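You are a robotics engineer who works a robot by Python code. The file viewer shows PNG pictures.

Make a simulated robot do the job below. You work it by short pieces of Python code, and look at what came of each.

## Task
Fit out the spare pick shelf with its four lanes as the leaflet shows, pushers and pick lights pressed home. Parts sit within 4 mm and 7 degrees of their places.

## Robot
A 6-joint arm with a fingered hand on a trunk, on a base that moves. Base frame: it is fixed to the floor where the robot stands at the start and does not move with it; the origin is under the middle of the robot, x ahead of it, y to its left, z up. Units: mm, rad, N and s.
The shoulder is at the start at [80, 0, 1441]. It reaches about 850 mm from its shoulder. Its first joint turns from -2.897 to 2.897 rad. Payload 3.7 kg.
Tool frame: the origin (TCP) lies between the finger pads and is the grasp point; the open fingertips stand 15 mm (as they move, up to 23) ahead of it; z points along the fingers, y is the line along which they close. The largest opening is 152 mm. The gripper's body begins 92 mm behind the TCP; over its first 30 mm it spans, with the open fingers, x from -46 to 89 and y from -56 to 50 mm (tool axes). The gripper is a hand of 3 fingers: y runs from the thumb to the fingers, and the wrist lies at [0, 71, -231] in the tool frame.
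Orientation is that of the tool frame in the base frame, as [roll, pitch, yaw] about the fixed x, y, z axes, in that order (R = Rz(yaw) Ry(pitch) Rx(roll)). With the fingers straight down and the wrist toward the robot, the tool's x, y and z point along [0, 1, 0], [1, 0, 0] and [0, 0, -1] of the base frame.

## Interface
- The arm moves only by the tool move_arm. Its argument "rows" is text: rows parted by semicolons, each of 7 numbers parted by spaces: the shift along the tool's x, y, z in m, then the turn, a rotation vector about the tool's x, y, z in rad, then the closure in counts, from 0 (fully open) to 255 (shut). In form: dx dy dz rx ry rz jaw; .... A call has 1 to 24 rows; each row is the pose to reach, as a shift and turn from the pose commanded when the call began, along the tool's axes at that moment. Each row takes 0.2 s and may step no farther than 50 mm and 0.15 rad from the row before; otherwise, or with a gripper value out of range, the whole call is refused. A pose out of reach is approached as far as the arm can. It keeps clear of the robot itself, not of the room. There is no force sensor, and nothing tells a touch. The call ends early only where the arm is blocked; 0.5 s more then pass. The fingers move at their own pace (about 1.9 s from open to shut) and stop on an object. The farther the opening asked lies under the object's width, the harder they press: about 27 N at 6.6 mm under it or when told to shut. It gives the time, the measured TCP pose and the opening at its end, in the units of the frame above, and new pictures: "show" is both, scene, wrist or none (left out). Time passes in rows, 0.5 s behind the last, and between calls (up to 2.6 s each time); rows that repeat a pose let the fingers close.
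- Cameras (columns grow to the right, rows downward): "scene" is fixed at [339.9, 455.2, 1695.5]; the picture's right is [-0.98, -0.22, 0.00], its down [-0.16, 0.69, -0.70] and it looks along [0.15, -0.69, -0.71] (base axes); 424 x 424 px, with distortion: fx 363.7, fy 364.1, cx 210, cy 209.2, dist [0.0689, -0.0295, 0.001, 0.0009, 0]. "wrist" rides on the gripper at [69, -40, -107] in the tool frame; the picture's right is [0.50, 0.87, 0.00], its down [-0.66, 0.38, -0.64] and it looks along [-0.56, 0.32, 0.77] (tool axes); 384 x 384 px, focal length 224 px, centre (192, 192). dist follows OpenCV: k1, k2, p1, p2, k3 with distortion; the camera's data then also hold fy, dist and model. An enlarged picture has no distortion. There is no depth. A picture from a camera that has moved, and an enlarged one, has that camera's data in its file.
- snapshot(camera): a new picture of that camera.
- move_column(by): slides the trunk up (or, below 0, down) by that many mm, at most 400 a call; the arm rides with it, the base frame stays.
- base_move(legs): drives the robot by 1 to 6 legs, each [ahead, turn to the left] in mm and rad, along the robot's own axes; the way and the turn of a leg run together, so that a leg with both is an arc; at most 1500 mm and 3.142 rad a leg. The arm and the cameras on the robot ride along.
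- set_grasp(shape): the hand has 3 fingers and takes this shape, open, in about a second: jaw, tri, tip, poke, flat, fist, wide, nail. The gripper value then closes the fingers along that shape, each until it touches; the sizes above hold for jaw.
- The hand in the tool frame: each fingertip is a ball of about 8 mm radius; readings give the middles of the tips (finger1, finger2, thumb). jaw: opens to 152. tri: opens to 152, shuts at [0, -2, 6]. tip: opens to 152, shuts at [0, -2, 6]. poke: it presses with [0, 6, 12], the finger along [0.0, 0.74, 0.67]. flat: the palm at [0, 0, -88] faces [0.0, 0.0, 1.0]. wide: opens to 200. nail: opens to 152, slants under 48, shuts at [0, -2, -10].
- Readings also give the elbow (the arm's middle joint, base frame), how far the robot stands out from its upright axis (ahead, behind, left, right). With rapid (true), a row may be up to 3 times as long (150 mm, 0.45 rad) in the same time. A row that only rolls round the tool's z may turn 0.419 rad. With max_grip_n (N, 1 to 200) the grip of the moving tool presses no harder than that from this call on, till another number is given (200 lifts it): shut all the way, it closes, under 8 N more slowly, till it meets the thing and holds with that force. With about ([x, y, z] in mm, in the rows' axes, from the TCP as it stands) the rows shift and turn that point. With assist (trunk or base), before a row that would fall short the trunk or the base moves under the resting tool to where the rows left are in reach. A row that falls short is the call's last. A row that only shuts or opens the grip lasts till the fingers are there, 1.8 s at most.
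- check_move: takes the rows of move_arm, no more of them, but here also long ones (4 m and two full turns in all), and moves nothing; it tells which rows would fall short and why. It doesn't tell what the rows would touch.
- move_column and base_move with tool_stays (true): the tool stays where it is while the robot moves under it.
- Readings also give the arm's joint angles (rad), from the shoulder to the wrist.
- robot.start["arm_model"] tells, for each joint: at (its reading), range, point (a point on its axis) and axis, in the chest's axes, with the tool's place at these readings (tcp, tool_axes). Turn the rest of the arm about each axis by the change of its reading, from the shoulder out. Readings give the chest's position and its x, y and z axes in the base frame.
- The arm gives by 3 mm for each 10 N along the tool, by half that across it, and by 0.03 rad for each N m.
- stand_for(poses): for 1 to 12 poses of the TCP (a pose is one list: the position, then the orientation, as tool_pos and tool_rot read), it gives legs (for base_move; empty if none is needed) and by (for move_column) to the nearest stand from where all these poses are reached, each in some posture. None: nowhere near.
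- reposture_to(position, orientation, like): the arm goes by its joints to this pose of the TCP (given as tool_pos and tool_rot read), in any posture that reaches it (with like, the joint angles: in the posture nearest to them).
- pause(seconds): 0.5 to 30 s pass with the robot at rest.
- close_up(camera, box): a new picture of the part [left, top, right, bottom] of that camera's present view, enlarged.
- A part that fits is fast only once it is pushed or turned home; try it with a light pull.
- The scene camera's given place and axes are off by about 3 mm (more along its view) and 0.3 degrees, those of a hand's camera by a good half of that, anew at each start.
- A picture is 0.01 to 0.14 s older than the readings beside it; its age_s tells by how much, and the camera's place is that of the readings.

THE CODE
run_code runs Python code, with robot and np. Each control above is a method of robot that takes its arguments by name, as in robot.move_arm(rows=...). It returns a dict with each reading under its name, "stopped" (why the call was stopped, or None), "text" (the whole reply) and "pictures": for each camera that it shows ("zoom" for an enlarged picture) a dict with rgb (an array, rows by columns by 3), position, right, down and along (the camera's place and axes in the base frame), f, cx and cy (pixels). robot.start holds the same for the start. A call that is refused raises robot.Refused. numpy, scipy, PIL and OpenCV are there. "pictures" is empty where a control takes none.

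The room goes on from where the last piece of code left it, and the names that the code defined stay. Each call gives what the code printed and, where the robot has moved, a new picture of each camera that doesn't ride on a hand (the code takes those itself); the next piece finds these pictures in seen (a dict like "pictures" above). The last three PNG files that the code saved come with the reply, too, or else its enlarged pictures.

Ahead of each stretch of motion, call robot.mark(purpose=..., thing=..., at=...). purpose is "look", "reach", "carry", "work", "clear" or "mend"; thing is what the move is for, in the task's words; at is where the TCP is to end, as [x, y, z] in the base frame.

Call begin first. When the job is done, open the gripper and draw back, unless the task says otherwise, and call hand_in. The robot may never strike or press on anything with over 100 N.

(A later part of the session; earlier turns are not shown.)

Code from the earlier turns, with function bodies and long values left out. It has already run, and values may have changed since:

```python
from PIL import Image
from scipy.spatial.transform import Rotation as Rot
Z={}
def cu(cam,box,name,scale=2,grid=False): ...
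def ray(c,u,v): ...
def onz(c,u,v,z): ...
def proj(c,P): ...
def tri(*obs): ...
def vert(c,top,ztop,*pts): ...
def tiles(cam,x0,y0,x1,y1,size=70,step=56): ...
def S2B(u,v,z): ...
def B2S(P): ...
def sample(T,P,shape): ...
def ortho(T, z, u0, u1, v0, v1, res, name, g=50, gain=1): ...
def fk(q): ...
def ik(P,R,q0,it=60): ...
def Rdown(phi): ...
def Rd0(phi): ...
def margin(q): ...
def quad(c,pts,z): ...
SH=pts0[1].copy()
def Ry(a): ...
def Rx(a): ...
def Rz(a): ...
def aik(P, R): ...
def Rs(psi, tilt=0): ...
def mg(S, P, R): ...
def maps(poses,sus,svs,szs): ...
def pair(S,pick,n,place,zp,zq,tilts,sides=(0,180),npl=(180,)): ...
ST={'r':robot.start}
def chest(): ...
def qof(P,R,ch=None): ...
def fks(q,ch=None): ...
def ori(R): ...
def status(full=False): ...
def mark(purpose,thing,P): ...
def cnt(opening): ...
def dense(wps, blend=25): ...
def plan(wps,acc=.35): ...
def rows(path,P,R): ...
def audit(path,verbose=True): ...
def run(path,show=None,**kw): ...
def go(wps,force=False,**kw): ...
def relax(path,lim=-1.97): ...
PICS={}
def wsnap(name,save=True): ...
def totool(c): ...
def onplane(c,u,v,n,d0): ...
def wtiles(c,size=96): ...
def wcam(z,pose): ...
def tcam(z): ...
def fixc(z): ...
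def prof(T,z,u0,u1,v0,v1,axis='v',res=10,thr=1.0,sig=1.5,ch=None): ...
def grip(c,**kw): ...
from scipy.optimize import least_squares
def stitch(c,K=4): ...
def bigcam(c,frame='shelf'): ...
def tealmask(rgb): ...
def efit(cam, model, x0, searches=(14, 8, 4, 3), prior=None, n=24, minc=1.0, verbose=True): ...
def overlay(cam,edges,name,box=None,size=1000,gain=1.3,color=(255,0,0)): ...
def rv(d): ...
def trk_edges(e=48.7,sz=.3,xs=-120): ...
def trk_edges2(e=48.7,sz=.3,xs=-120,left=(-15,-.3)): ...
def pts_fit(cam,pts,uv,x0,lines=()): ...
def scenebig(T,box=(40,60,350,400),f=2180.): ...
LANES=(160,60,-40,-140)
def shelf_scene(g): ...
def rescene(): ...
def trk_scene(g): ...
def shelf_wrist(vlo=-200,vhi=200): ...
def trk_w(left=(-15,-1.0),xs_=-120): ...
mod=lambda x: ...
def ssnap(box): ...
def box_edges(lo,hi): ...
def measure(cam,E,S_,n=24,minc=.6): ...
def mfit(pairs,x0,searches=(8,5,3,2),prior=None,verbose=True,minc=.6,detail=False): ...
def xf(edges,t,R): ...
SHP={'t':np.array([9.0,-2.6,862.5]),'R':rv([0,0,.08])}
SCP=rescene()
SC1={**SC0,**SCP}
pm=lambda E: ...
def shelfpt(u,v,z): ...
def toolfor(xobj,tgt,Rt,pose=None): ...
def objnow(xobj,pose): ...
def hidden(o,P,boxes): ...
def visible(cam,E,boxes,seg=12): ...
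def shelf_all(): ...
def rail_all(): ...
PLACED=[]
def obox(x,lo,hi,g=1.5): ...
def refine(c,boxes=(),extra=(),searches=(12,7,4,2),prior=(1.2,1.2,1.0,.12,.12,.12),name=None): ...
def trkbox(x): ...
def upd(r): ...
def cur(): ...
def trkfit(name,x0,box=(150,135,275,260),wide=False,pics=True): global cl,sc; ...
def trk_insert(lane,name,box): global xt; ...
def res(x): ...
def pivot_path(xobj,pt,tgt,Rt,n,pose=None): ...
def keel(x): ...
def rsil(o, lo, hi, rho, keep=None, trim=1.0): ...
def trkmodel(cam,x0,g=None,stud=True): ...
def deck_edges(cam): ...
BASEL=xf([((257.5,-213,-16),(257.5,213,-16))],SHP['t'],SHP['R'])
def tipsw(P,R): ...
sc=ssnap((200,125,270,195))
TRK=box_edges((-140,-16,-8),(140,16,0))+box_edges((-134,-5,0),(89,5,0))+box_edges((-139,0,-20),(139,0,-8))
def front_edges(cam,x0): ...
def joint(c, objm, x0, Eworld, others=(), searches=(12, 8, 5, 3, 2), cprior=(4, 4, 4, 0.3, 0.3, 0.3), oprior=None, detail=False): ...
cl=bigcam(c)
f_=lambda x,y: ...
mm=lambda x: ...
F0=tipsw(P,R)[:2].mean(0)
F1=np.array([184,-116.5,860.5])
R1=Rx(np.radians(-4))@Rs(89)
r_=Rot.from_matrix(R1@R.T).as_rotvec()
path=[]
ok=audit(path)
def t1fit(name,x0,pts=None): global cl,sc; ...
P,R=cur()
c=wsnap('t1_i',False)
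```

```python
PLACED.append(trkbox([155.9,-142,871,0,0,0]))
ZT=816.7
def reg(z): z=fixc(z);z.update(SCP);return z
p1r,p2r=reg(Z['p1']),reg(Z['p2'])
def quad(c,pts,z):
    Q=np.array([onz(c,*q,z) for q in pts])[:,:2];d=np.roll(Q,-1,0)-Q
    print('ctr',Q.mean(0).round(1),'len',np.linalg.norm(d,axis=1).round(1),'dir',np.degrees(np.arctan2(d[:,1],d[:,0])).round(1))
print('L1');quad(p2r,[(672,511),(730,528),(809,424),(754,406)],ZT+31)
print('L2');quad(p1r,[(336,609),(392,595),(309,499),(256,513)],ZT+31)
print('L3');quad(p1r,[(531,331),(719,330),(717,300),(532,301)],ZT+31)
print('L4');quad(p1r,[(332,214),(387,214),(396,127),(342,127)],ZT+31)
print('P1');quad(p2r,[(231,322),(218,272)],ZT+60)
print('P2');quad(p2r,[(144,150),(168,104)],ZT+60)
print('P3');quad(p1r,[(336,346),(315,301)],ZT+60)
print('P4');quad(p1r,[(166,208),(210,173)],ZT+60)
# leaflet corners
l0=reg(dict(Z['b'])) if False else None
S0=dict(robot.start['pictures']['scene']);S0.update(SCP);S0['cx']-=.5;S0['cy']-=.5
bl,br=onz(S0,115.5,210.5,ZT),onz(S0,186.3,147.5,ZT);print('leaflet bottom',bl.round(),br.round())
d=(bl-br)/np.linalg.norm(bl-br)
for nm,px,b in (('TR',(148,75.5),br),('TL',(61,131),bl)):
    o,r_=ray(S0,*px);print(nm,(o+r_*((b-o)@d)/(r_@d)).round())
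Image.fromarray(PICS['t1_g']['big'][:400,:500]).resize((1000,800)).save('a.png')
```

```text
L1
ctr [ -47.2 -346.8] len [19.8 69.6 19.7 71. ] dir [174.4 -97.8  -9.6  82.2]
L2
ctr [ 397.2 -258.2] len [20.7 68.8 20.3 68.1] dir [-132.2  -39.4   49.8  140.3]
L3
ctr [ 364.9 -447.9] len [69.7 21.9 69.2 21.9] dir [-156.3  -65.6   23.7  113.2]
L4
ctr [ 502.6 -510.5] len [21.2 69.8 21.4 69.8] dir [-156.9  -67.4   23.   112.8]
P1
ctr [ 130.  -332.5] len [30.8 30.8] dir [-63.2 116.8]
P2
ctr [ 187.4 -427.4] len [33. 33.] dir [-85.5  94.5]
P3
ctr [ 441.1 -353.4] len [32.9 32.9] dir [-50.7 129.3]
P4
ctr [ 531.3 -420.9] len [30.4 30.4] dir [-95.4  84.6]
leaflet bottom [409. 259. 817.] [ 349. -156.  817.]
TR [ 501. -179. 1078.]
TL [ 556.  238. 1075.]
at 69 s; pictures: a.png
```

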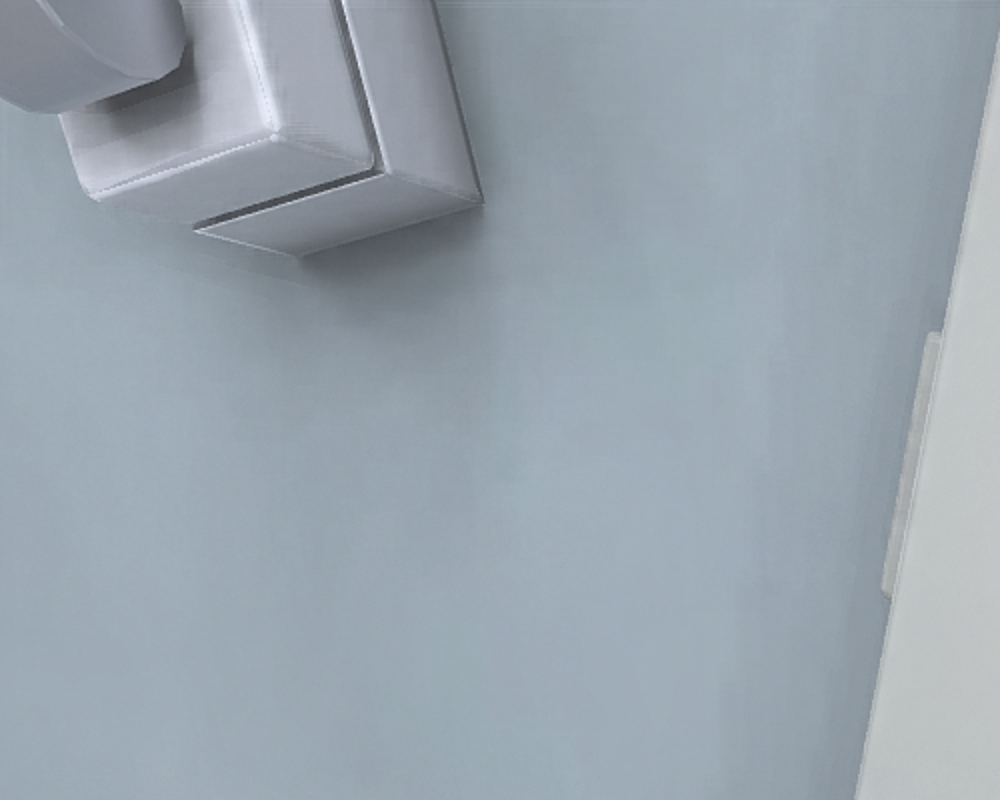

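```python
PU={'P1':(130,-332.5,207),'P2':(187.4,-427.4,5),'P3':(441,-353.4,39),'P4':(531.3,-421,174.6)}
def mgs(S,P,R):
    q=aik(np.array(P,float)-np.array(S,float)+SH,R)
    if q is None: return -1,0
    return min(q[5]+2.007,(2.97-abs(q[6])),(q[3]-0.55)*.6),np.sign(q[6])
SZ=(1320,1360,1400,1440,1478)
def bestz(S2,poses):
    o=[]
    for sz in SZ:
        a=[mgs((*S2,sz),P,R) for P,R in poses];o.append(min(x[0] for x in a))
    return np.array(o),a[0][1]
def opts(S2,k,lane,tilts=(0,15,25,-15,-25)):
    p=PU[k];out=[]
    for side in (0,180):
        for t in tilts:
            Rp,Rq=Rs(p[2]+side,t),Rs(180+side,t)
            a,_=bestz(S2,[((p[0],p[1],z),Rp) for z in (872,930)]);b,_=bestz(S2,[((247,lane-2.5,z),Rq) for z in (924,950)])
            if min(a.max(),b.max())<.04: continue
            ia,ib=a.argmax(),b.argmax()
            ba=mgs((*S2,SZ[ia]),(p[0],p[1],900),Rp)[1];bb=mgs((*S2,SZ[ib]),(247,lane,930),Rq)[1]
            out.append((side,t,'A' if ba<0 else 'B','A' if bb<0 else 'B',round(float(np.minimum(a,b).max()),2),SZ[np.minimum(a,b).argmax()],round(float(min(a.max(),b.max())),2)))
    return out
for S2 in [(-220,20),(-150,-40),(-100,-40),(-40,-40),(-100,-100),(-30,-100),(-100,-160),(-30,-160),(-100,-220),(-30,-220),(-30,-280)]:
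    print(S2)
    for k in PU:
        for lane in LANES:
            o=opts(S2,k,lane)
            if o:
                o.sort(key=lambda x:-(min(x[4],.15)-abs(x[1])*.002-.05*(x[2]!=x[3])));print('   ',k,lane,o[:2])
```

```text
(-220, 20)
    P1 160 [(0, 0, 'B', 'A', 0.14, 1400, 0.2), (0, -15, 'B', 'A', 0.24, 1478, 0.29)]
    P1 60 [(0, -25, 'B', 'A', 0.12, 1478, 0.12)]
    P1 -40 [(0, 15, 'B', 'B', -0.07, 1360, 0.1)]
    P1 -140 [(0, 0, 'B', 'B', 0.19, 1400, 0.27), (0, -15, 'B', 'B', 0.19, 1320, 0.19)]
(-150, -40)
    P1 160 [(0, 0, 'B', 'A', 0.38, 1478, 0.38), (0, 15, 'B', 'A', 0.2, 1440, 0.2)]
    P1 60 [(0, 0, 'B', 'A', 0.13, 1478, 0.13), (0, -15, 'B', 'A', 0.21, 1478, 0.21)]
    P1 -140 [(0, 0, 'B', 'B', 0.15, 1478, 0.15), (0, 15, 'B', 'B', 0.15, 1440, 0.2)]
    P2 160 [(0, 25, 'A', 'A', 0.07, 1400, 0.07)]
    P2 60 [(0, 25, 'A', 'A', 0.0, 1400, 0.07)]
    P2 -140 [(0, 25, 'A', 'B', 0.07, 1400, 0.07)]
(-100, -40)
    P1 160 [(0, 0, 'B', 'A', 0.31, 1478, 0.31), (0, 15, 'B', 'A', 0.2, 1478, 0.2)]
    P1 60 [(0, 0, 'B', 'A', 0.17, 1478, 0.17), (0, -15, 'B', 'A', 0.25, 1478, 0.25)]
    P1 -40 [(0, 25, 'B', 'B', -0.03, 1440, 0.05)]
    P1 -140 [(0, 0, 'B', 'B', 0.19, 1478, 0.19), (0, 15, 'B', 'B', 0.2, 1478, 0.2)]
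    P2 160 [(0, 25, 'A', 'A', 0.14, 1440, 0.14), (0, 15, 'A', 'A', 0.1, 1440, 0.1)]
    P2 60 [(0, 15, 'A', 'A', 0.05, 1440, 0.1), (0, 25, 'A', 'A', 0.01, 1400, 0.12)]
    P2 -40 [(0, 25, 'A', 'B', -0.01, 1478, 0.05)]
    P2 -140 [(0, 25, 'A', 'B', 0.14, 1440, 0.14), (0, 15, 'A', 'B', 0.1, 1440, 0.1)]
(-40, -40)
    P1 160 [(0, 0, 'B', 'A', 0.19, 1478, 0.19), (0, -15, 'B', 'A', 0.37, 1478, 0.37)]
    P1 60 [(0, 0, 'B', 'A', 0.19, 1478, 0.19), (0, -15, 'B', 'A', 0.33, 1478, 0.33)]
    P1 -40 [(0, 25, 'B', 'B', 0.06, 1478, 0.06), (0, -25, 'B', 'A', 0.11, 1478, 0.11)]
    P1 -140 [(0, 0, 'B', 'B', 0.19, 1478, 0.19), (0, -15, 'B', 'B', 0.13, 1400, 0.15)]
    P2 160 [(0, 15, 'A', 'A', 0.18, 1478, 0.18), (0, 25, 'A', 'A', 0.24, 1478, 0.24)]
    P2 60 [(0, 15, 'A', 'A', 0.08, 1478, 0.14), (0, 25, 'A', 'A', 0.01, 1400, 0.13)]
    P2 -40 [(0, 25, 'A', 'B', 0.12, 1478, 0.12)]
    P2 -140 [(0, 15, 'A', 'B', 0.18, 1478, 0.18), (0, 25, 'A', 'B', 0.24, 1478, 0.24)]
    P3 160 [(0, 25, 'A', 'A', 0.19, 1320, 0.19), (0, 15, 'A', 'A', 0.1, 1320, 0.1)]
    P3 60 [(0, 25, 'A', 'A', 0.13, 1320, 0.13), (0, 15, 'A', 'A', 0.1, 1320, 0.1)]
    P3 -40 [(0, 25, 'A', 'B', -0.06, 1400, 0.12)]
    P3 -140 [(0, 25, 'A', 'B', 0.06, 1360, 0.19), (0, 15, 'A', 'B', -0.01, 1320, 0.1)]
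(-100, -100)
    P1 160 [(0, 0, 'B', 'A', 0.33, 1478, 0.33), (0, 15, 'B', 'A', 0.19, 1478, 0.19)]
    P1 60 [(0, 0, 'B', 'A', 0.33, 1478, 0.33), (0, 15, 'B', 'A', 0.19, 1478, 0.19)]
    P1 -40 [(0, -15, 'B', 'A', 0.14, 1478, 0.14), (0, -25, 'B', 'A', 0.19, 1478, 0.19)]
    P1 -140 [(0, 25, 'B', 'B', 0.14, 1478, 0.14), (0, 15, 'B', 'B', 0.1, 1478, 0.1)]
    P2 160 [(0, 25, 'A', 'A', 0.11, 1478, 0.11), (0, 15, 'A', 'A', 0.07, 1478, 0.07)]
    P2 60 [(0, 25, 'A', 'A', 0.11, 1478, 0.11), (0, 15, 'A', 'A', 0.07, 1478, 0.07)]
    P2 -140 [(0, 25, 'A', 'B', 0.11, 1478, 0.11), (0, 15, 'A', 'B', 0.07, 1478, 0.07)]
(-30, -100)
    P1 160 [(0, 0, 'B', 'A', 0.19, 1478, 0.19), (0, -15, 'B', 'A', 0.39, 1478, 0.39)]
    P1 60 [(0, 0, 'B', 'A', 0.19, 1478, 0.19), (0, -15, 'B', 'A', 0.39, 1478, 0.39)]
    P1 -40 [(0, -15, 'B', 'A', 0.24, 1478, 0.24), (0, 0, 'B', 'A', 0.11, 1478, 0.11)]
    P1 -140 [(0, 15, 'B', 'B', 0.05, 1478, 0.05)]
    P2 160 [(0, 25, 'A', 'A', 0.12, 1478, 0.12), (0, 15, 'A', 'A', 0.06, 1478, 0.06)]
    P2 60 [(0, 25, 'A', 'A', 0.12, 1478, 0.12), (0, 15, 'A', 'A', 0.06, 1478, 0.06)]
    P2 -140 [(0, 25, 'A', 'B', 0.12, 1478, 0.12), (0, 15, 'A', 'B', 0.06, 1478, 0.06)]
    P3 160 [(0, 25, 'A', 'A', 0.18, 1400, 0.18), (0, 15, 'A', 'A', 0.09, 1360, 0.09)]
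    P3 60 [(0, 25, 'A', 'A', 0.18, 1400, 0.18), (0, 15, 'A', 'A', 0.09, 1360, 0.09)]
    P3 -140 [(0, 25, 'A', 'B', 0.06, 1400, 0.18), (0, 15, 'A', 'B', 0.02, 1400, 0.09)]
    P4 160 [(0, -25, 'B', 'A', 0.04, 1320, 0.05)]
    P4 60 [(0, -25, 'B', 'A', 0.04, 1320, 0.05)]
    P4 -40 [(0, -25, 'B', 'A', -0.14, 1320, 0.05)]
(-100, -160)
    P1 160 [(0, 0, 'B', 'A', 0.39, 1478, 0.39), (0, 15, 'B', 'A', 0.22, 1478, 0.22)]
    P1 60 [(0, 0, 'B', 'A', 0.39, 1478, 0.39), (0, 15, 'B', 'A', 0.22, 1478, 0.22)]
    P1 -40 [(0, 0, 'B', 'A', 0.24, 1478, 0.24), (0, -15, 'B', 'A', 0.3, 1478, 0.3)]
    P1 -140 [(0, -25, 'B', 'A', 0.09, 1478, 0.09)]
    P2 160 [(180, -25, 'B', 'B', 0.05, 1478, 0.05)]
    P3 160 [(0, 25, 'A', 'A', 0.08, 1320, 0.08), (180, -25, 'B', 'B', -0.06, 1478, 0.05)]
    P3 60 [(0, 25, 'A', 'A', 0.08, 1320, 0.08)]
    P3 -40 [(0, 25, 'A', 'A', 0.08, 1320, 0.08)]
(-30, -160)
    P1 160 [(0, 0, 'B', 'A', 0.25, 1478, 0.25), (0, -15, 'B', 'A', 0.38, 1440, 0.38)]
    P1 60 [(0, 0, 'B', 'A', 0.25, 1478, 0.25), (0, -15, 'B', 'A', 0.48, 1478, 0.48)]
    P1 -40 [(0, 0, 'B', 'A', 0.25, 1478, 0.25), (0, -15, 'B', 'A', 0.4, 1478, 0.4)]
    P1 -140 [(0, -25, 'B', 'A', 0.18, 1478, 0.18), (0, -15, 'B', 'A', 0.1, 1478, 0.1)]
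    P3 160 [(0, 25, 'A', 'A', 0.12, 1400, 0.12), (0, 15, 'A', 'A', 0.07, 1400, 0.07)]
    P3 60 [(0, 25, 'A', 'A', 0.12, 1400, 0.12), (0, 15, 'A', 'A', 0.07, 1400, 0.07)]
    P3 -40 [(0, 25, 'A', 'A', 0.1, 1400, 0.12), (0, 15, 'A', 'A', 0.07, 1400, 0.07)]
    P3 -140 [(0, 25, 'A', 'B', -0.01, 1440, 0.07)]
    P4 160 [(0, 0, 'B', 'A', 0.06, 1320, 0.06), (0, -15, 'B', 'A', 0.09, 1320, 0.18)]
    P4 60 [(0, 0, 'B', 'A', 0.06, 1320, 0.06), (0, -15, 'B', 'A', 0.05, 1360, 0.18)]
    P4 -40 [(0, 0, 'B', 'A', 0.06, 1320, 0.06), (0, -15, 'B', 'A', 0.05, 1360, 0.18)]
    P4 -140 [(0, -15, 'B', 'A', -0.11, 1360, 0.1), (0, -25, 'B', 'A', -0.11, 1360, 0.12)]
(-100, -220)
    P1 160 [(0, 0, 'B', 'A', 0.35, 1440, 0.44), (0, 15, 'B', 'A', 0.29, 1478, 0.29)]
    P1 60 [(0, 0, 'B', 'A', 0.5, 1478, 0.5), (0, 15, 'B', 'A', 0.29, 1478, 0.29)]
    P1 -40 [(0, 0, 'B', 'A', 0.41, 1478, 0.41), (0, 15, 'B', 'A', 0.29, 1478, 0.29)]
    P1 -140 [(0, -15, 'B', 'A', 0.2, 1478, 0.2), (0, 0, 'B', 'A', 0.11, 1478, 0.11)]
    P2 160 [(180, -25, 'B', 'B', 0.08, 1440, 0.08)]
    P3 160 [(180, -25, 'B', 'B', 0.08, 1440, 0.08)]
(-30, -220)
    P1 160 [(0, 0, 'B', 'A', 0.37, 1478, 0.37), (0, 15, 'B', 'A', 0.15, 1478, 0.15)]
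    P1 60 [(0, 0, 'B', 'A', 0.37, 1478, 0.37), (0, 15, 'B', 'A', 0.15, 1478, 0.15)]
    P1 -40 [(0, 0, 'B', 'A', 0.37, 1478, 0.37), (0, 15, 'B', 'A', 0.15, 1478, 0.15)]
    P1 -140 [(0, 0, 'B', 'A', 0.2, 1478, 0.2), (0, -15, 'B', 'A', 0.3, 1478, 0.3)]
    P2 160 [(180, -25, 'B', 'B', 0.12, 1478, 0.12), (180, -15, 'B', 'B', 0.08, 1478, 0.08)]
    P3 160 [(0, 25, 'A', 'A', 0.12, 1440, 0.12), (180, -25, 'B', 'B', 0.12, 1478, 0.12)]
    P3 60 [(0, 25, 'A', 'A', 0.12, 1440, 0.12)]
    P3 -40 [(0, 25, 'A', 'A', 0.12, 1440, 0.12)]
    P3 -140 [(0, 25, 'A', 'A', -0.08, 1360, 0.06)]
    P4 160 [(0, 0, 'B', 'A', 0.12, 1360, 0.12), (0, 15, 'B', 'A', 0.08, 1320, 0.08)]
    P4 60 [(0, 0, 'B', 'A', 0.12, 1360, 0.12), (0, 15, 'B', 'A', 0.08, 1320, 0.08)]
    P4 -40 [(0, 0, 'B', 'A', 0.12, 1360, 0.12), (0, 15, 'B', 'A', 0.08, 1320, 0.08)]
    P4 -140 [(0, 0, 'B', 'A', 0.08, 1360, 0.12), (0, 15, 'B', 'A', 0.08, 1320, 0.08)]
(-30, -280)
    P1 160 [(0, 0, 'B', 'A', 0.32, 1400, 0.38), (0, 15, 'B', 'A', 0.29, 1478, 0.29)]
    P1 60 [(0, 0, 'B', 'A', 0.5, 1478, 0.5), (0, 15, 'B', 'A', 0.29, 1478, 0.29)]
    P1 -40 [(0, 0, 'B', 'A', 0.58, 1478, 0.58), (0, 15, 'B', 'A', 0.29, 1478, 0.29)]
    P1 -140 [(0, 0, 'B', 'A', 0.41, 1478, 0.41), (0, 15, 'B', 'A', 0.29, 1478, 0.29)]
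    P2 160 [(180, -25, 'B', 'B', 0.16, 1440, 0.16), (180, -15, 'B', 'B', 0.09, 1440, 0.09)]
    P3 160 [(180, -25, 'B', 'B', 0.16, 1440, 0.16), (180, -15, 'B', 'B', 0.09, 1440, 0.09)]
    P3 60 [(0, 25, 'A', 'A', 0.04, 1440, 0.04)]
    P3 -40 [(0, 25, 'A', 'A', 0.04, 1440, 0.04)]
    P3 -140 [(0, 25, 'A', 'A', 0.04, 1440, 0.04)]
    P4 160 [(0, 15, 'B', 'A', 0.07, 1360, 0.07), (0, 25, 'B', 'A', 0.05, 1320, 0.05)]
    P4 60 [(0, 15, 'B', 'A', 0.07, 1360, 0.07), (0, 25, 'B', 'A', 0.05, 1320, 0.05)]
    P4 -40 [(0, 15, 'B', 'A', 0.07, 1360, 0.07), (0, 25, 'B', 'A', 0.05, 1320, 0.05)]
    P4 -140 [(0, 15, 'B', 'A', 0.07, 1360, 0.07), (0, 25, 'B', 'A', 0.05, 1320, 0.05)]
at 69 s; pictures: none, as the robot has not moved
```

```python
zz=reg(cu('scene',[190,190,424,424],'a',2.4));zz2=dict(zz);zz2['rgb']=np.array(Image.open('a.png'))
c_,A=chest();b0=np.array([c_[0],c_[1],0])
E=xf(box_edges((-235,-115,220),(-85,115,950)),b0,A)+[((-85,-100,ZT),(-85,690,ZT))]
overlay(zz2,E,'a',box=[0,0,1017,1017],size=1017,gain=1.3);
```

```text
at 69 s; pictures: a.png
```

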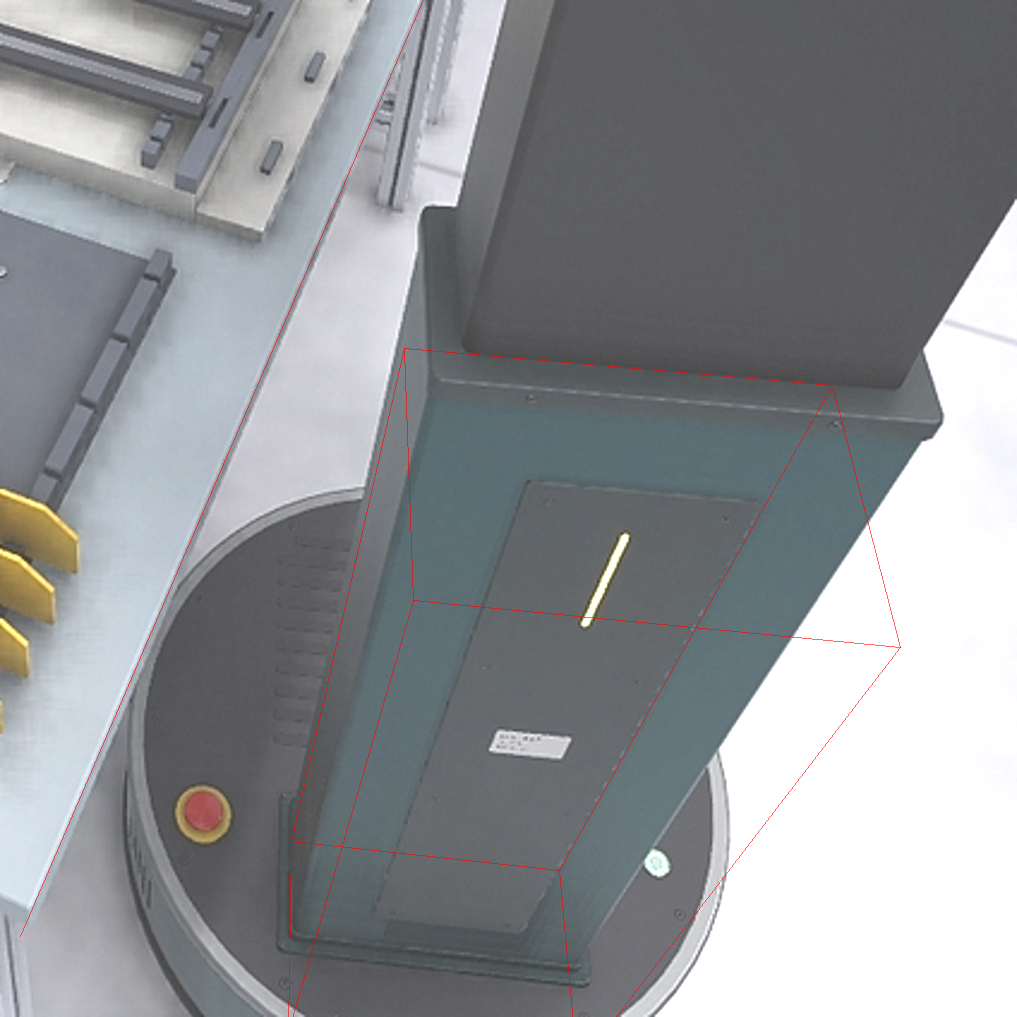

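```python
P,R=cur()
mark('clear','track',P+[0,0,63])
upd(robot.move_column(by=63));status()
mark('reach','pusher',(130,-332,873))
upd(robot.base_move(legs=[[150.5,float(np.radians(-17.3))]]));status()
def grasp_pose(p,side,tilt,z,yoff=-3.3,zoff=6):
    R=Rs(p[2]+side,tilt);return np.array([p[0],p[1],z])-R@[0,yoff,zoff],R
Pg,Rg=grasp_pose(PU['P1'],0,0,866.7)
wp=[dict(P=Pg+[0,0,65],R=Rg,jaw=cnt(36),mode='joint',b=20,arc=0),dict(P=Pg+[0,0,35],v=.5)]
path=plan(wp);audit(path)
for p_,r_,j in path[::2]: print(p_.round(),(r_[:,2]).round(2),j,qof(p_,r_).round(2))
```

```text
t 69.9 stopped None | P [ 182.9 -127.1  938.4] psi 89.07 rx 3.64 tilt 0.75 | open 64.3 q [-0.785, 0.546, 0.0, 1.304, -0.661, -1.461, -2.094]
   S [-234.  176. 1399.] h -72.7 tips [[35.9, 20.8, 6.1], [-34.7, 19.7, 5.9], [-0.5, -40.6, 6.1]]
t 71.8 stopped None | P [  70.8 -390.2  937.3] psi 71.60 rx 3.59 tilt 0.80 | open 64.3 q [-0.785, 0.546, 0.0, 1.304, -0.661, -1.463, -2.094]
   S [-237.   23. 1399.] h -90.1 tips [[35.9, 20.8, 6.1], [-34.7, 19.7, 5.9], [-0.5, -40.6, 6.1]]
rows 35 min margin 0.38 at 32 elbow min 1.06 max dq 0.13 zmin 908 end q [-0.66  0.63  0.    1.06  0.68 -1.54  1.79]
[  74. -390.  937.] [ 0.01 -0.06 -1.  ] 146 [-0.79  0.55  0.    1.3  -0.66 -1.46 -2.07]
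[  96. -388.  934.] [ 0.15 -0.06 -0.99] 148 [-0.78  0.55  0.    1.29 -0.6  -1.47 -1.89]
[ 126. -389.  936.] [ 0.33 -0.08 -0.94] 151 [-0.77  0.56  0.    1.29 -0.51 -1.48 -1.65]
[ 151. -393.  942.] [ 0.48 -0.12 -0.87] 155 [-0.77  0.56  0.    1.28 -0.43 -1.49 -1.4 ]
[ 171. -400.  951.] [ 0.59 -0.19 -0.79] 158 [-0.76  0.57  0.    1.27 -0.34 -1.5  -1.15]
[ 185. -410.  961.] [ 0.66 -0.27 -0.7 ] 161 [-0.75  0.57  0.    1.26 -0.26 -1.51 -0.9 ]
[ 193. -421.  969.] [ 0.68 -0.37 -0.63] 164 [-0.74  0.58  0.    1.25 -0.17 -1.52 -0.65]
[ 194. -432.  975.] [ 0.67 -0.47 -0.58] 167 [-0.73  0.58  0.    1.24 -0.09 -1.53 -0.4 ]
[ 191. -441.  978.] [ 0.62 -0.55 -0.56] 170 [-0.73  0.59  0.    1.24 -0.   -1.54 -0.15]
[ 183. -447.  976.] [ 0.54 -0.62 -0.57] 173 [-0.72  0.59  0.    1.23  0.08 -1.55  0.1 ]
[ 173. -449.  971.] [ 0.44 -0.65 -0.62] 176 [-0.71  0.6   0.    1.22  0.17 -1.56  0.35]
[ 162. -444.  963.] [ 0.34 -0.65 -0.68] 179 [-0.7   0.6   0.    1.21  0.26 -1.57  0.61]
[ 150. -433.  953.] [ 0.23 -0.6  -0.77] 183 [-0.69  0.61  0.    1.2   0.34 -1.58  0.86]
[ 140. -416.  944.] [ 0.15 -0.5  -0.85] 186 [-0.69  0.61  0.    1.19  0.43 -1.6   1.11]
[ 133. -392.  937.] [ 0.07 -0.36 -0.93] 189 [-0.68  0.62  0.    1.19  0.51 -1.61  1.37]
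[ 128. -364.  935.] [ 0.02 -0.18 -0.98] 192 [-0.67  0.62  0.    1.18  0.6  -1.62  1.62]
[ 127. -337.  936.] [ 0.   -0.02 -1.  ] 195 [-0.66  0.63  0.    1.17  0.68 -1.62  1.84]
[ 127. -334.  908.] [ 0. -0. -1.] 195 [-0.66  0.63  0.    1.06  0.68 -1.54  1.79]
at 72 s; pictures: scene
```

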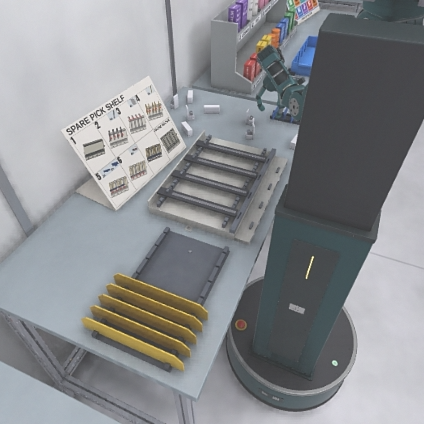

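```python
OBS={}
def setbox(name,t,R,lo,hi): OBS[name]=(np.array(t,float),R,np.array(lo,float),np.array(hi,float))
setbox('table',(0,0,0),np.eye(3),(-85,-620,790),(595,690,ZT))
setbox('shelf',SHP['t'],SHP['R'],(-7.5,-225,-46),(294.5,225,-16));setbox('rail',SHP['t'],SHP['R'],(-7.5,-225,-46),(7.5,225,0));setbox('ledge',SHP['t'],SHP['R'],(-58,-225,-46),(0,225,-32.5))
setbox('wall',SHP['t'],SHP['R'],(289.5,-225,-16),(294.5,225,9))
for v in LANES:setbox('trk%d'%v,SHP['t'],SHP['R'],(8,v-16,-12),(288,v+16,8.5))
a=np.array([349,-156,817.]);ey=np.array([60,415,0.]);ey/=np.linalg.norm(ey);ez=np.array([152,-23,261.]);ez-=ey*(ez@ey);ez/=np.linalg.norm(ez)
setbox('leaflet',a,np.stack([np.cross(ey,ez),ey,ez],1),(-2,-3,0),(8,423,305))
setbox('roomwall',(0,0,0),np.eye(3),(610,-2000,0),(700,2000,2500))
setbox('post',(0,0,0),np.eye(3),(585,-560,0),(700,-480,2500))
setbox('nextshelf',(0,0,0),np.eye(3),(300,-1500,800),(600,-680,1200))
for k,p_ in PU.items():
    Rk=Rz(np.radians(p_[2]+180));setbox(k,(p_[0],p_[1],ZT),Rk,(-2,-15,0),(2,15,60));setbox(k+'b',(p_[0],p_[1],ZT),Rk,(2,-13,0),(28,13,33))
LI={'L1':(-47.2,-346.8,172.2),'L2':(397.2,-258.2,230.4),'L3':(364.9,-447.9,293.8),'L4':(502.6,-510.5,22.7)}
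for k,p_ in LI.items(): setbox(k,(p_[0],p_[1],ZT),Rz(np.radians(p_[2])),(-10.5,-35,0),(10.5,35,31))
setbox('stoprack',(0,0,0),np.eye(3),(-55,-620,ZT),(108,-495,862))
for i in range(5): setbox('div%d'%i,(0,500.5+34*i,0),np.eye(3),(-35,-1.5,ZT),(245,1.5,881))
def spheres(P,R,j):
    r=8+76*(1-j/255);r=max(r,12);L=[]
    for a in (30,150,270):
        e=np.array([np.cos(np.radians(a)),np.sin(np.radians(a)),0])
        for rr,z,rad in ((r,6,9),(min(r+9+(35-r)*.2,r*.75+20),-14,9),(r*.45+46,-43,11),(r*.2+45,-70,11),(38,-92,13)):L.append((*(P+R@(e*rr+[0,0,z])),rad))
    for p_,rad in (((0,0,-135),52),((0,25,-175),50),((0,71,-231),70),((69,-40,-107),26),((58,-33,-125),20)):L.append((*(P+R@np.array(p_,float)),rad))
    q=qof(P,R)
    if q is not None:
        c_,A=chest();pts=c_+fk(q)[2]@A.T
        for s in (0,.25,.5,.75):L.append((*(pts[2]+(pts[4]-pts[2])*s),65))
    return np.array(L)
def clear(path,skip=()):
    out={}
    for i,(P,R,j) in enumerate(path):
        S_=spheres(P,R,j)
        for k,(t,Rb,lo,hi) in OBS.items():
            if k in skip:continue
            l=(S_[:,:3]-t)@Rb;d=np.linalg.norm(np.maximum(np.maximum(lo-l,l-hi),0),axis=1)-S_[:,3]
            if d.min()<out.get(k,(1e9,))[0]:out[k]=(round(float(d.min())),i,int(d.argmin()))
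    w=sorted(out.items(),key=lambda x:x[1][0])[:4];print('clearance',w);return w[0][1][0]
def go(wps,force=False,skip=(),minclear=2,lim=None,**kw):
    path=plan(wps)
    if lim: path=relax(path,lim)
    if (not audit(path) or clear(path,skip)<minclear) and not force: raise RuntimeError('path not clean')
    r=run(path,**kw);status();return r
go(wp)
c=wsnap('p1_pre',False);stitch(c);Image.fromarray(c['big']).resize((1200,1200)).save('a.png')
```

```text
rows 35 min margin 0.38 at 32 elbow min 1.06 max dq 0.13 zmin 908 end q [-0.66  0.63  0.    1.06  0.68 -1.54  1.79]
clearance [('P1', (21, 34, 0)), ('P1b', (43, 34, 10)), ('P2', (51, 25, 10)), ('P2b', (72, 7, 10))]
t 79.6 stopped None | P [ 126.8 -332.2  908.3] psi 207.16 rx -0.15 tilt 0.11 | open 35.8 q [-0.66, 0.63, 0.0, 1.058, 0.682, -1.548, 1.787]
   S [-236.   25. 1399.] h -90.2 tips [[22.8, 12.8, 6.2], [-23.3, 13.2, 6.9], [0.1, -26.5, 6.1]]
at 80 s; pictures: scene, a.png
```

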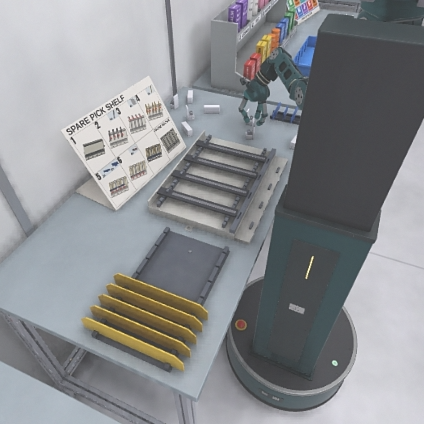

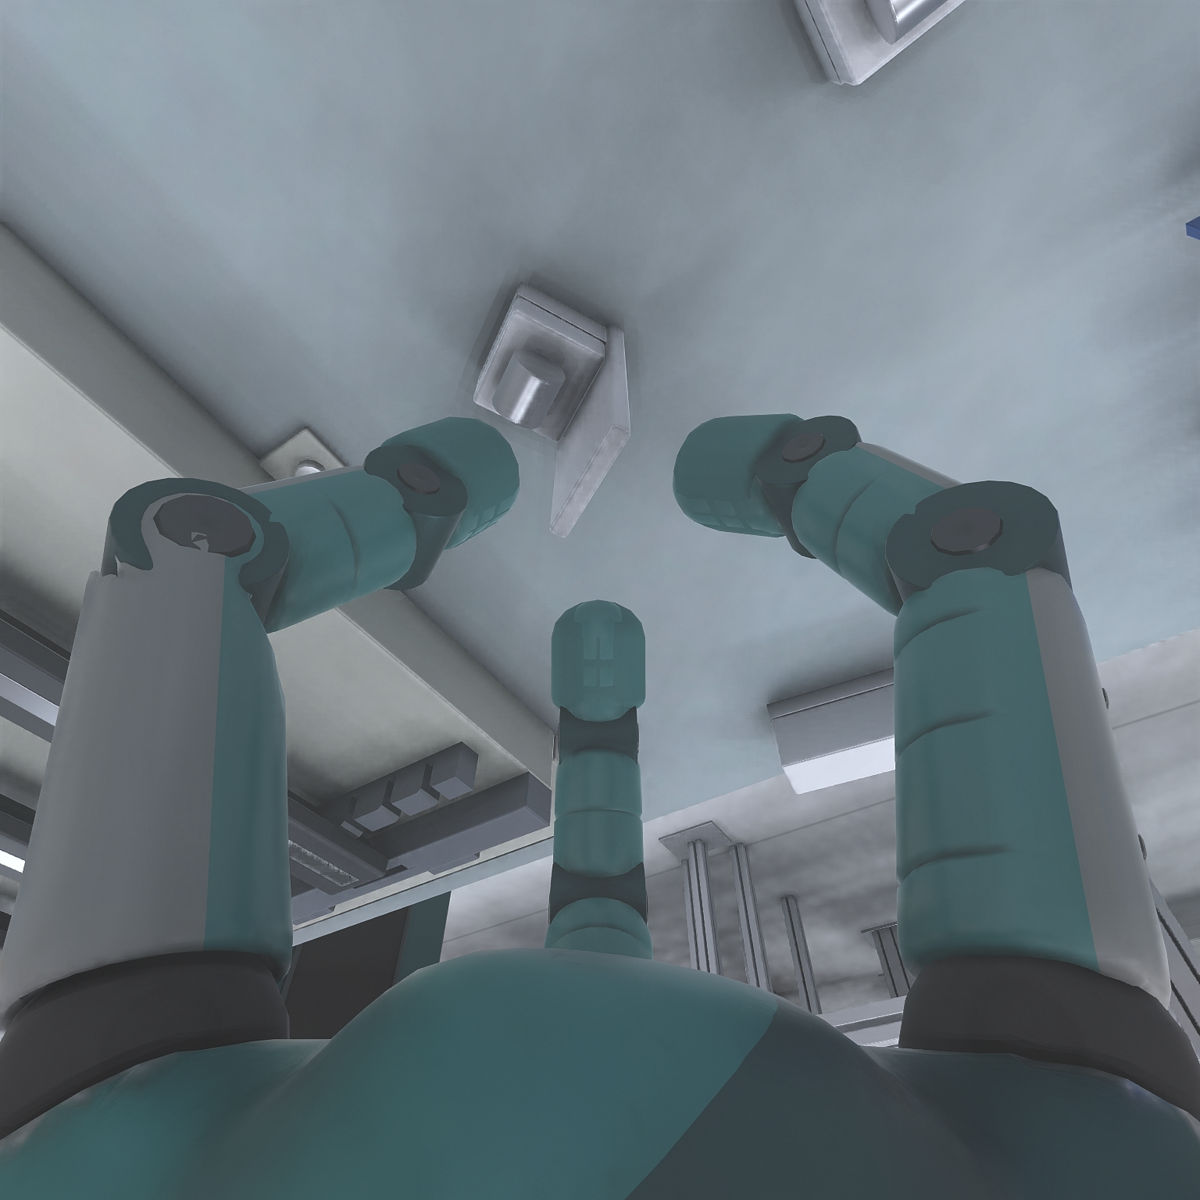

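```python
cl=bigcam(c)
PG=dict(bx=13,by=13,h1=9.5,h2=19,pt=4,pw=15,ph=60,rho=1.0)
def pwire(G=None):
    G=G or PG
    return box_edges((-G['bx'],-G['by'],0),(G['bx'],G['by'],G['h1']))+box_edges((-G['bx'],-G['by'],G['h1']),(G['bx'],G['by'],G['h2']))+box_edges((-G['bx']-G['pt'],-G['pw'],0),(-G['bx'],G['pw'],G['ph']))
def pinit(k):
    p_=PU[k];a=np.radians(p_[2]+180);return np.array([p_[0]+15*np.cos(a),p_[1]+15*np.sin(a),ZT,0,0,(p_[2]+180+180)%360-180])
x0=pinit('P1')
overlay(cl,xf(pwire(),x0[:3],rv(x0[3:])),'a',box=[560,330,860,720],size=1200,gain=1.3)
Image.fromarray(cl['rgb'][330:720,560:860]).resize((923,1200),Image.BICUBIC).point(lambda v:min(255,int(v*1.3))).save('b.png')
overlay(SC1,xf(pwire(),x0[:3],rv(x0[3:])),'c',size=900,gain=1.1);
```

```text
at 80 s; pictures: a.png, b.png, c.png
```

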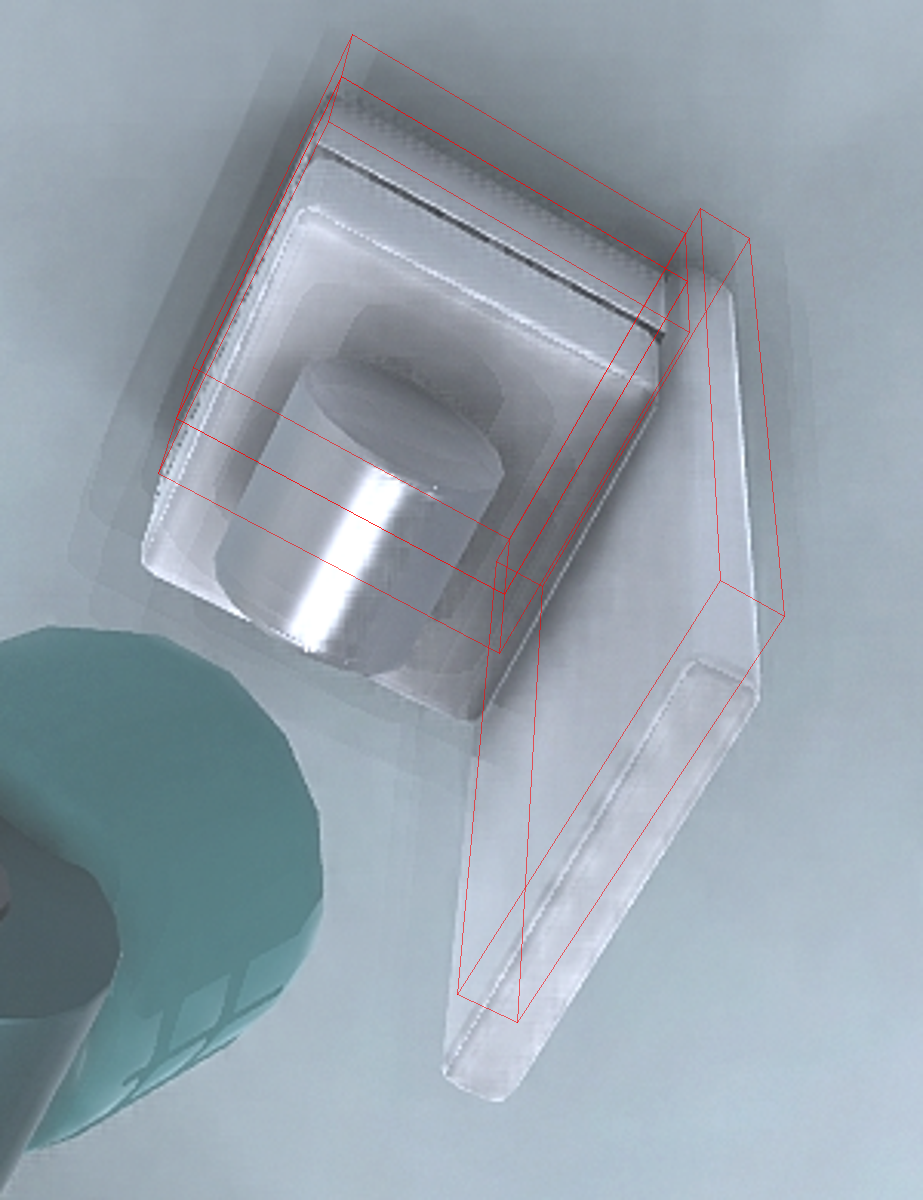

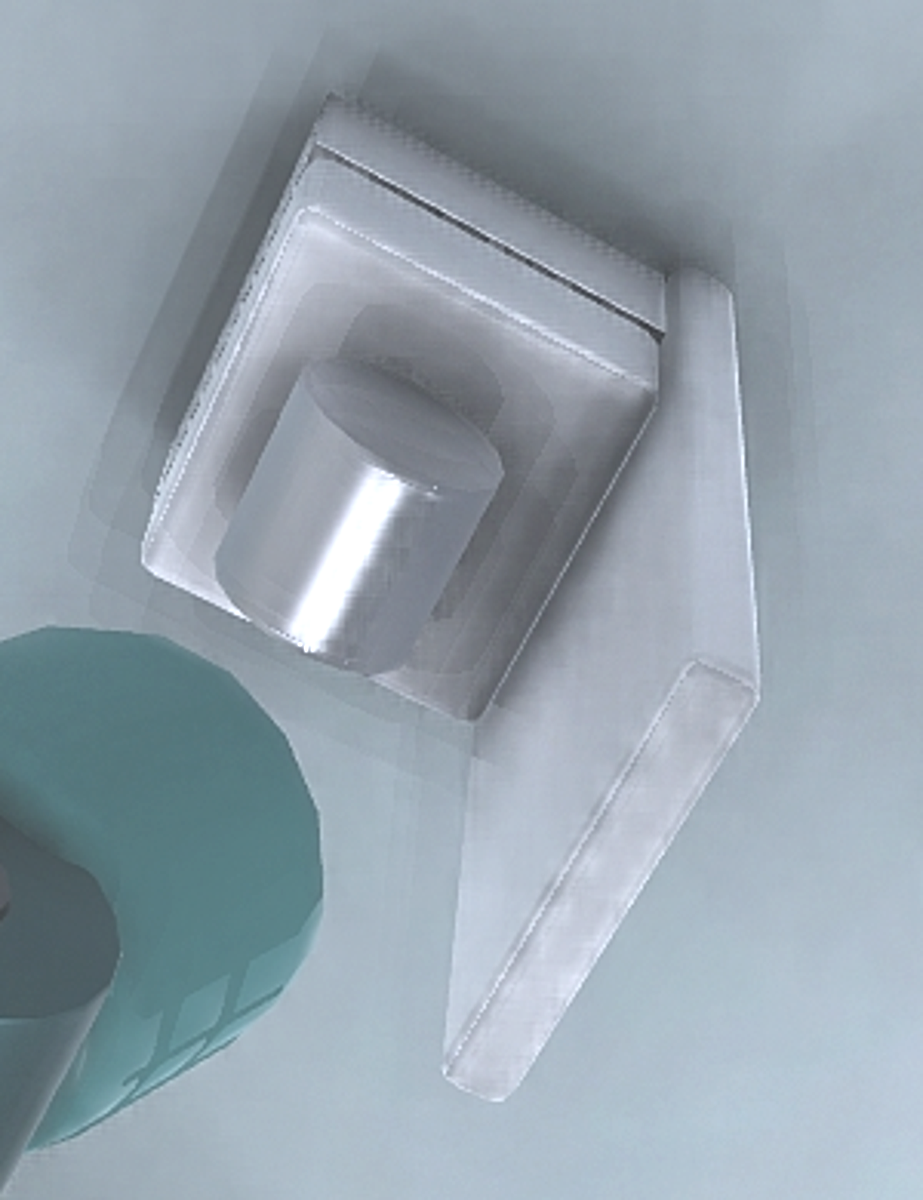

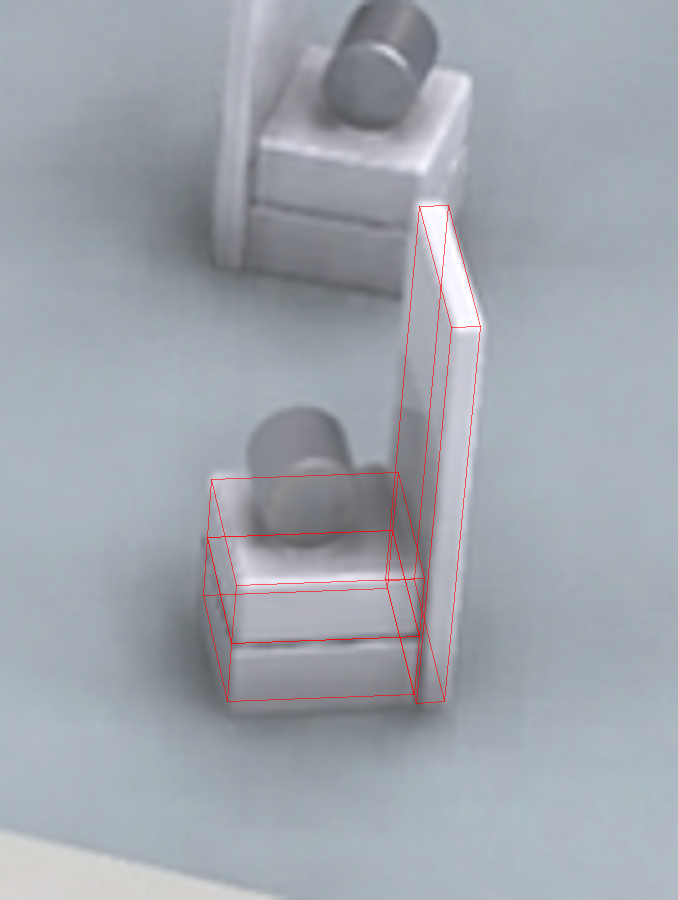

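```python
RAILEND=xf([((-7,-225,0),(7,-225,0)),((-7,-225,-16),(7,-225,-16)),((7.5,-225,-1),(7.5,-225,-15)),((37.5,-215,-1),(37.5,-215,-15)),((28,-215,-16),(37,-215,-16))],SHP['t'],SHP['R'])
def deck_side(cam): return xf([((45,-225,-17),(285,-225,-17))],SHP['t'],SHP['R'])
c=PICS['p1_pre']
cl=refine(c,extra=RAILEND,searches=(25,16,8,4,2),prior=(3,3,3,.15,.15,.15))
overlay(cl,cl['E']+xf(box_edges((-7.5,-225,-46),(294.5,225,-16)),SHP['t'],SHP['R']),'a',box=[0,250,800,1200],size=1200,gain=1.3);
```

```text
fit [-3.85  1.87  0.69 -0.54 -0.19 -0.22] sd [0.51 0.36 0.58 0.05 0.14 0.06] n [71] mad [0.44]
at 80 s; pictures: a.png
```

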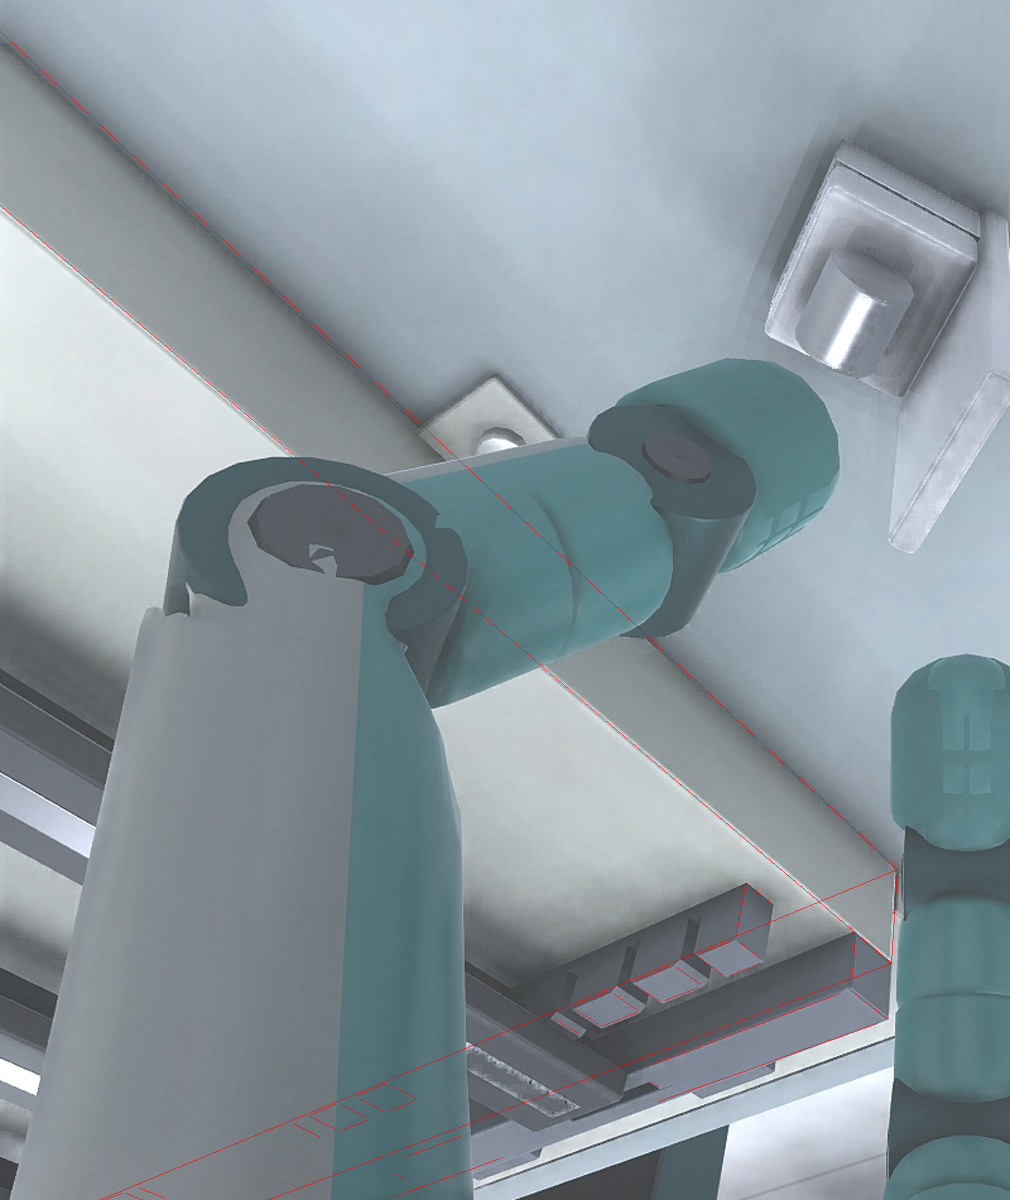

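```python
k=390/1200;f_=lambda x,y:(560+x*k-.3,330+y*k-.3)
def ppts(g):
    bx,by,h1,h2,pt,pw,ph=g;xf_=-bx-pt
    W_=[(-bx,-pw,ph),(xf_,-pw,ph),(-bx,pw,ph),(xf_,pw,ph),(bx,-by,h2),(-bx,-by,h2),(bx,by,h2),(-bx,by,h2),(bx,-by,h1),(-bx,-by,h1),(bx,-by,0),(-bx,-by,0),(xf_,-pw,0)]
    S_=[(xf_,pw,ph),(-bx,pw,ph),(xf_,-pw,ph),(-bx,-pw,ph),(bx,by,0),(xf_,pw,0),(bx,by,h2),(bx,-by,h2),(bx,by,h1)]
    return np.array(W_),np.array(S_)
wu=np.array([f_(*q) for q in [(695,657),(760,692),(441,1076),(503,1106),(303,205),(658,392),(140,565),(478,725),(317,144),(665,335),(332,92),(667,275),(732,288)]])
su=np.array([(239,322),(226,322),(223,271),(211,272),(136,478),(226,475),(139,425),(126,380),(137,451)])
def res(x):
    a,b=ppts(x[4:]);R=rv([0,0,x[3]])
    return np.r_[(proj(cl,x[:3]+a@R.T)-wu).ravel(),(proj(p2r,x[:3]+b@R.T)-su).ravel()*.7]
s=least_squares(res,np.r_[x0[:3],27,13,13,9.5,19,4,15,60]);print(s.x.round(2),s.fun.round(1))
xp=np.r_[s.x[:3],0,0,s.x[3]];PG.update(dict(zip(['bx','by','h1','h2','pt','pw','ph'],s.x[4:])))
overlay(cl,xf(pwire(),xp[:3],rv(xp[3:])),'a',box=[560,330,860,720],size=1000,gain=1.3)
overlay(SC1,xf(pwire(),xp[:3],rv(xp[3:])),'c',size=700,gain=1.1);
print(c['pose'][0],c['pose_read'][0])
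```

```text
[ 144.1  -323.32  816.52   29.32   12.86   13.64   10.7    21.1     4.63   15.5    61.17] [-2.6 -0.4  0.7  0.4 -0.9  0.1  1.5  0.1  0.2 -1.   3.3  0.8  0.8  0.7  1.9  1.5  0.7  1.3  0.8 -0.1  0.6  1.7  0.1  1.1  1.7 -0.7 -2.2 -0.5 -2.7  0.  -3.  -0.  -4.1 -0.2 -2.4  0.4 -3.4  0.9 -1.7
  0.8 -2.1  0.9 -1.7  0.8]
[ 130.68213226 -334.02184859  907.57844804] [ 126.82314502 -332.17062978  908.3       ]
at 80 s; pictures: a.png, c.png
```

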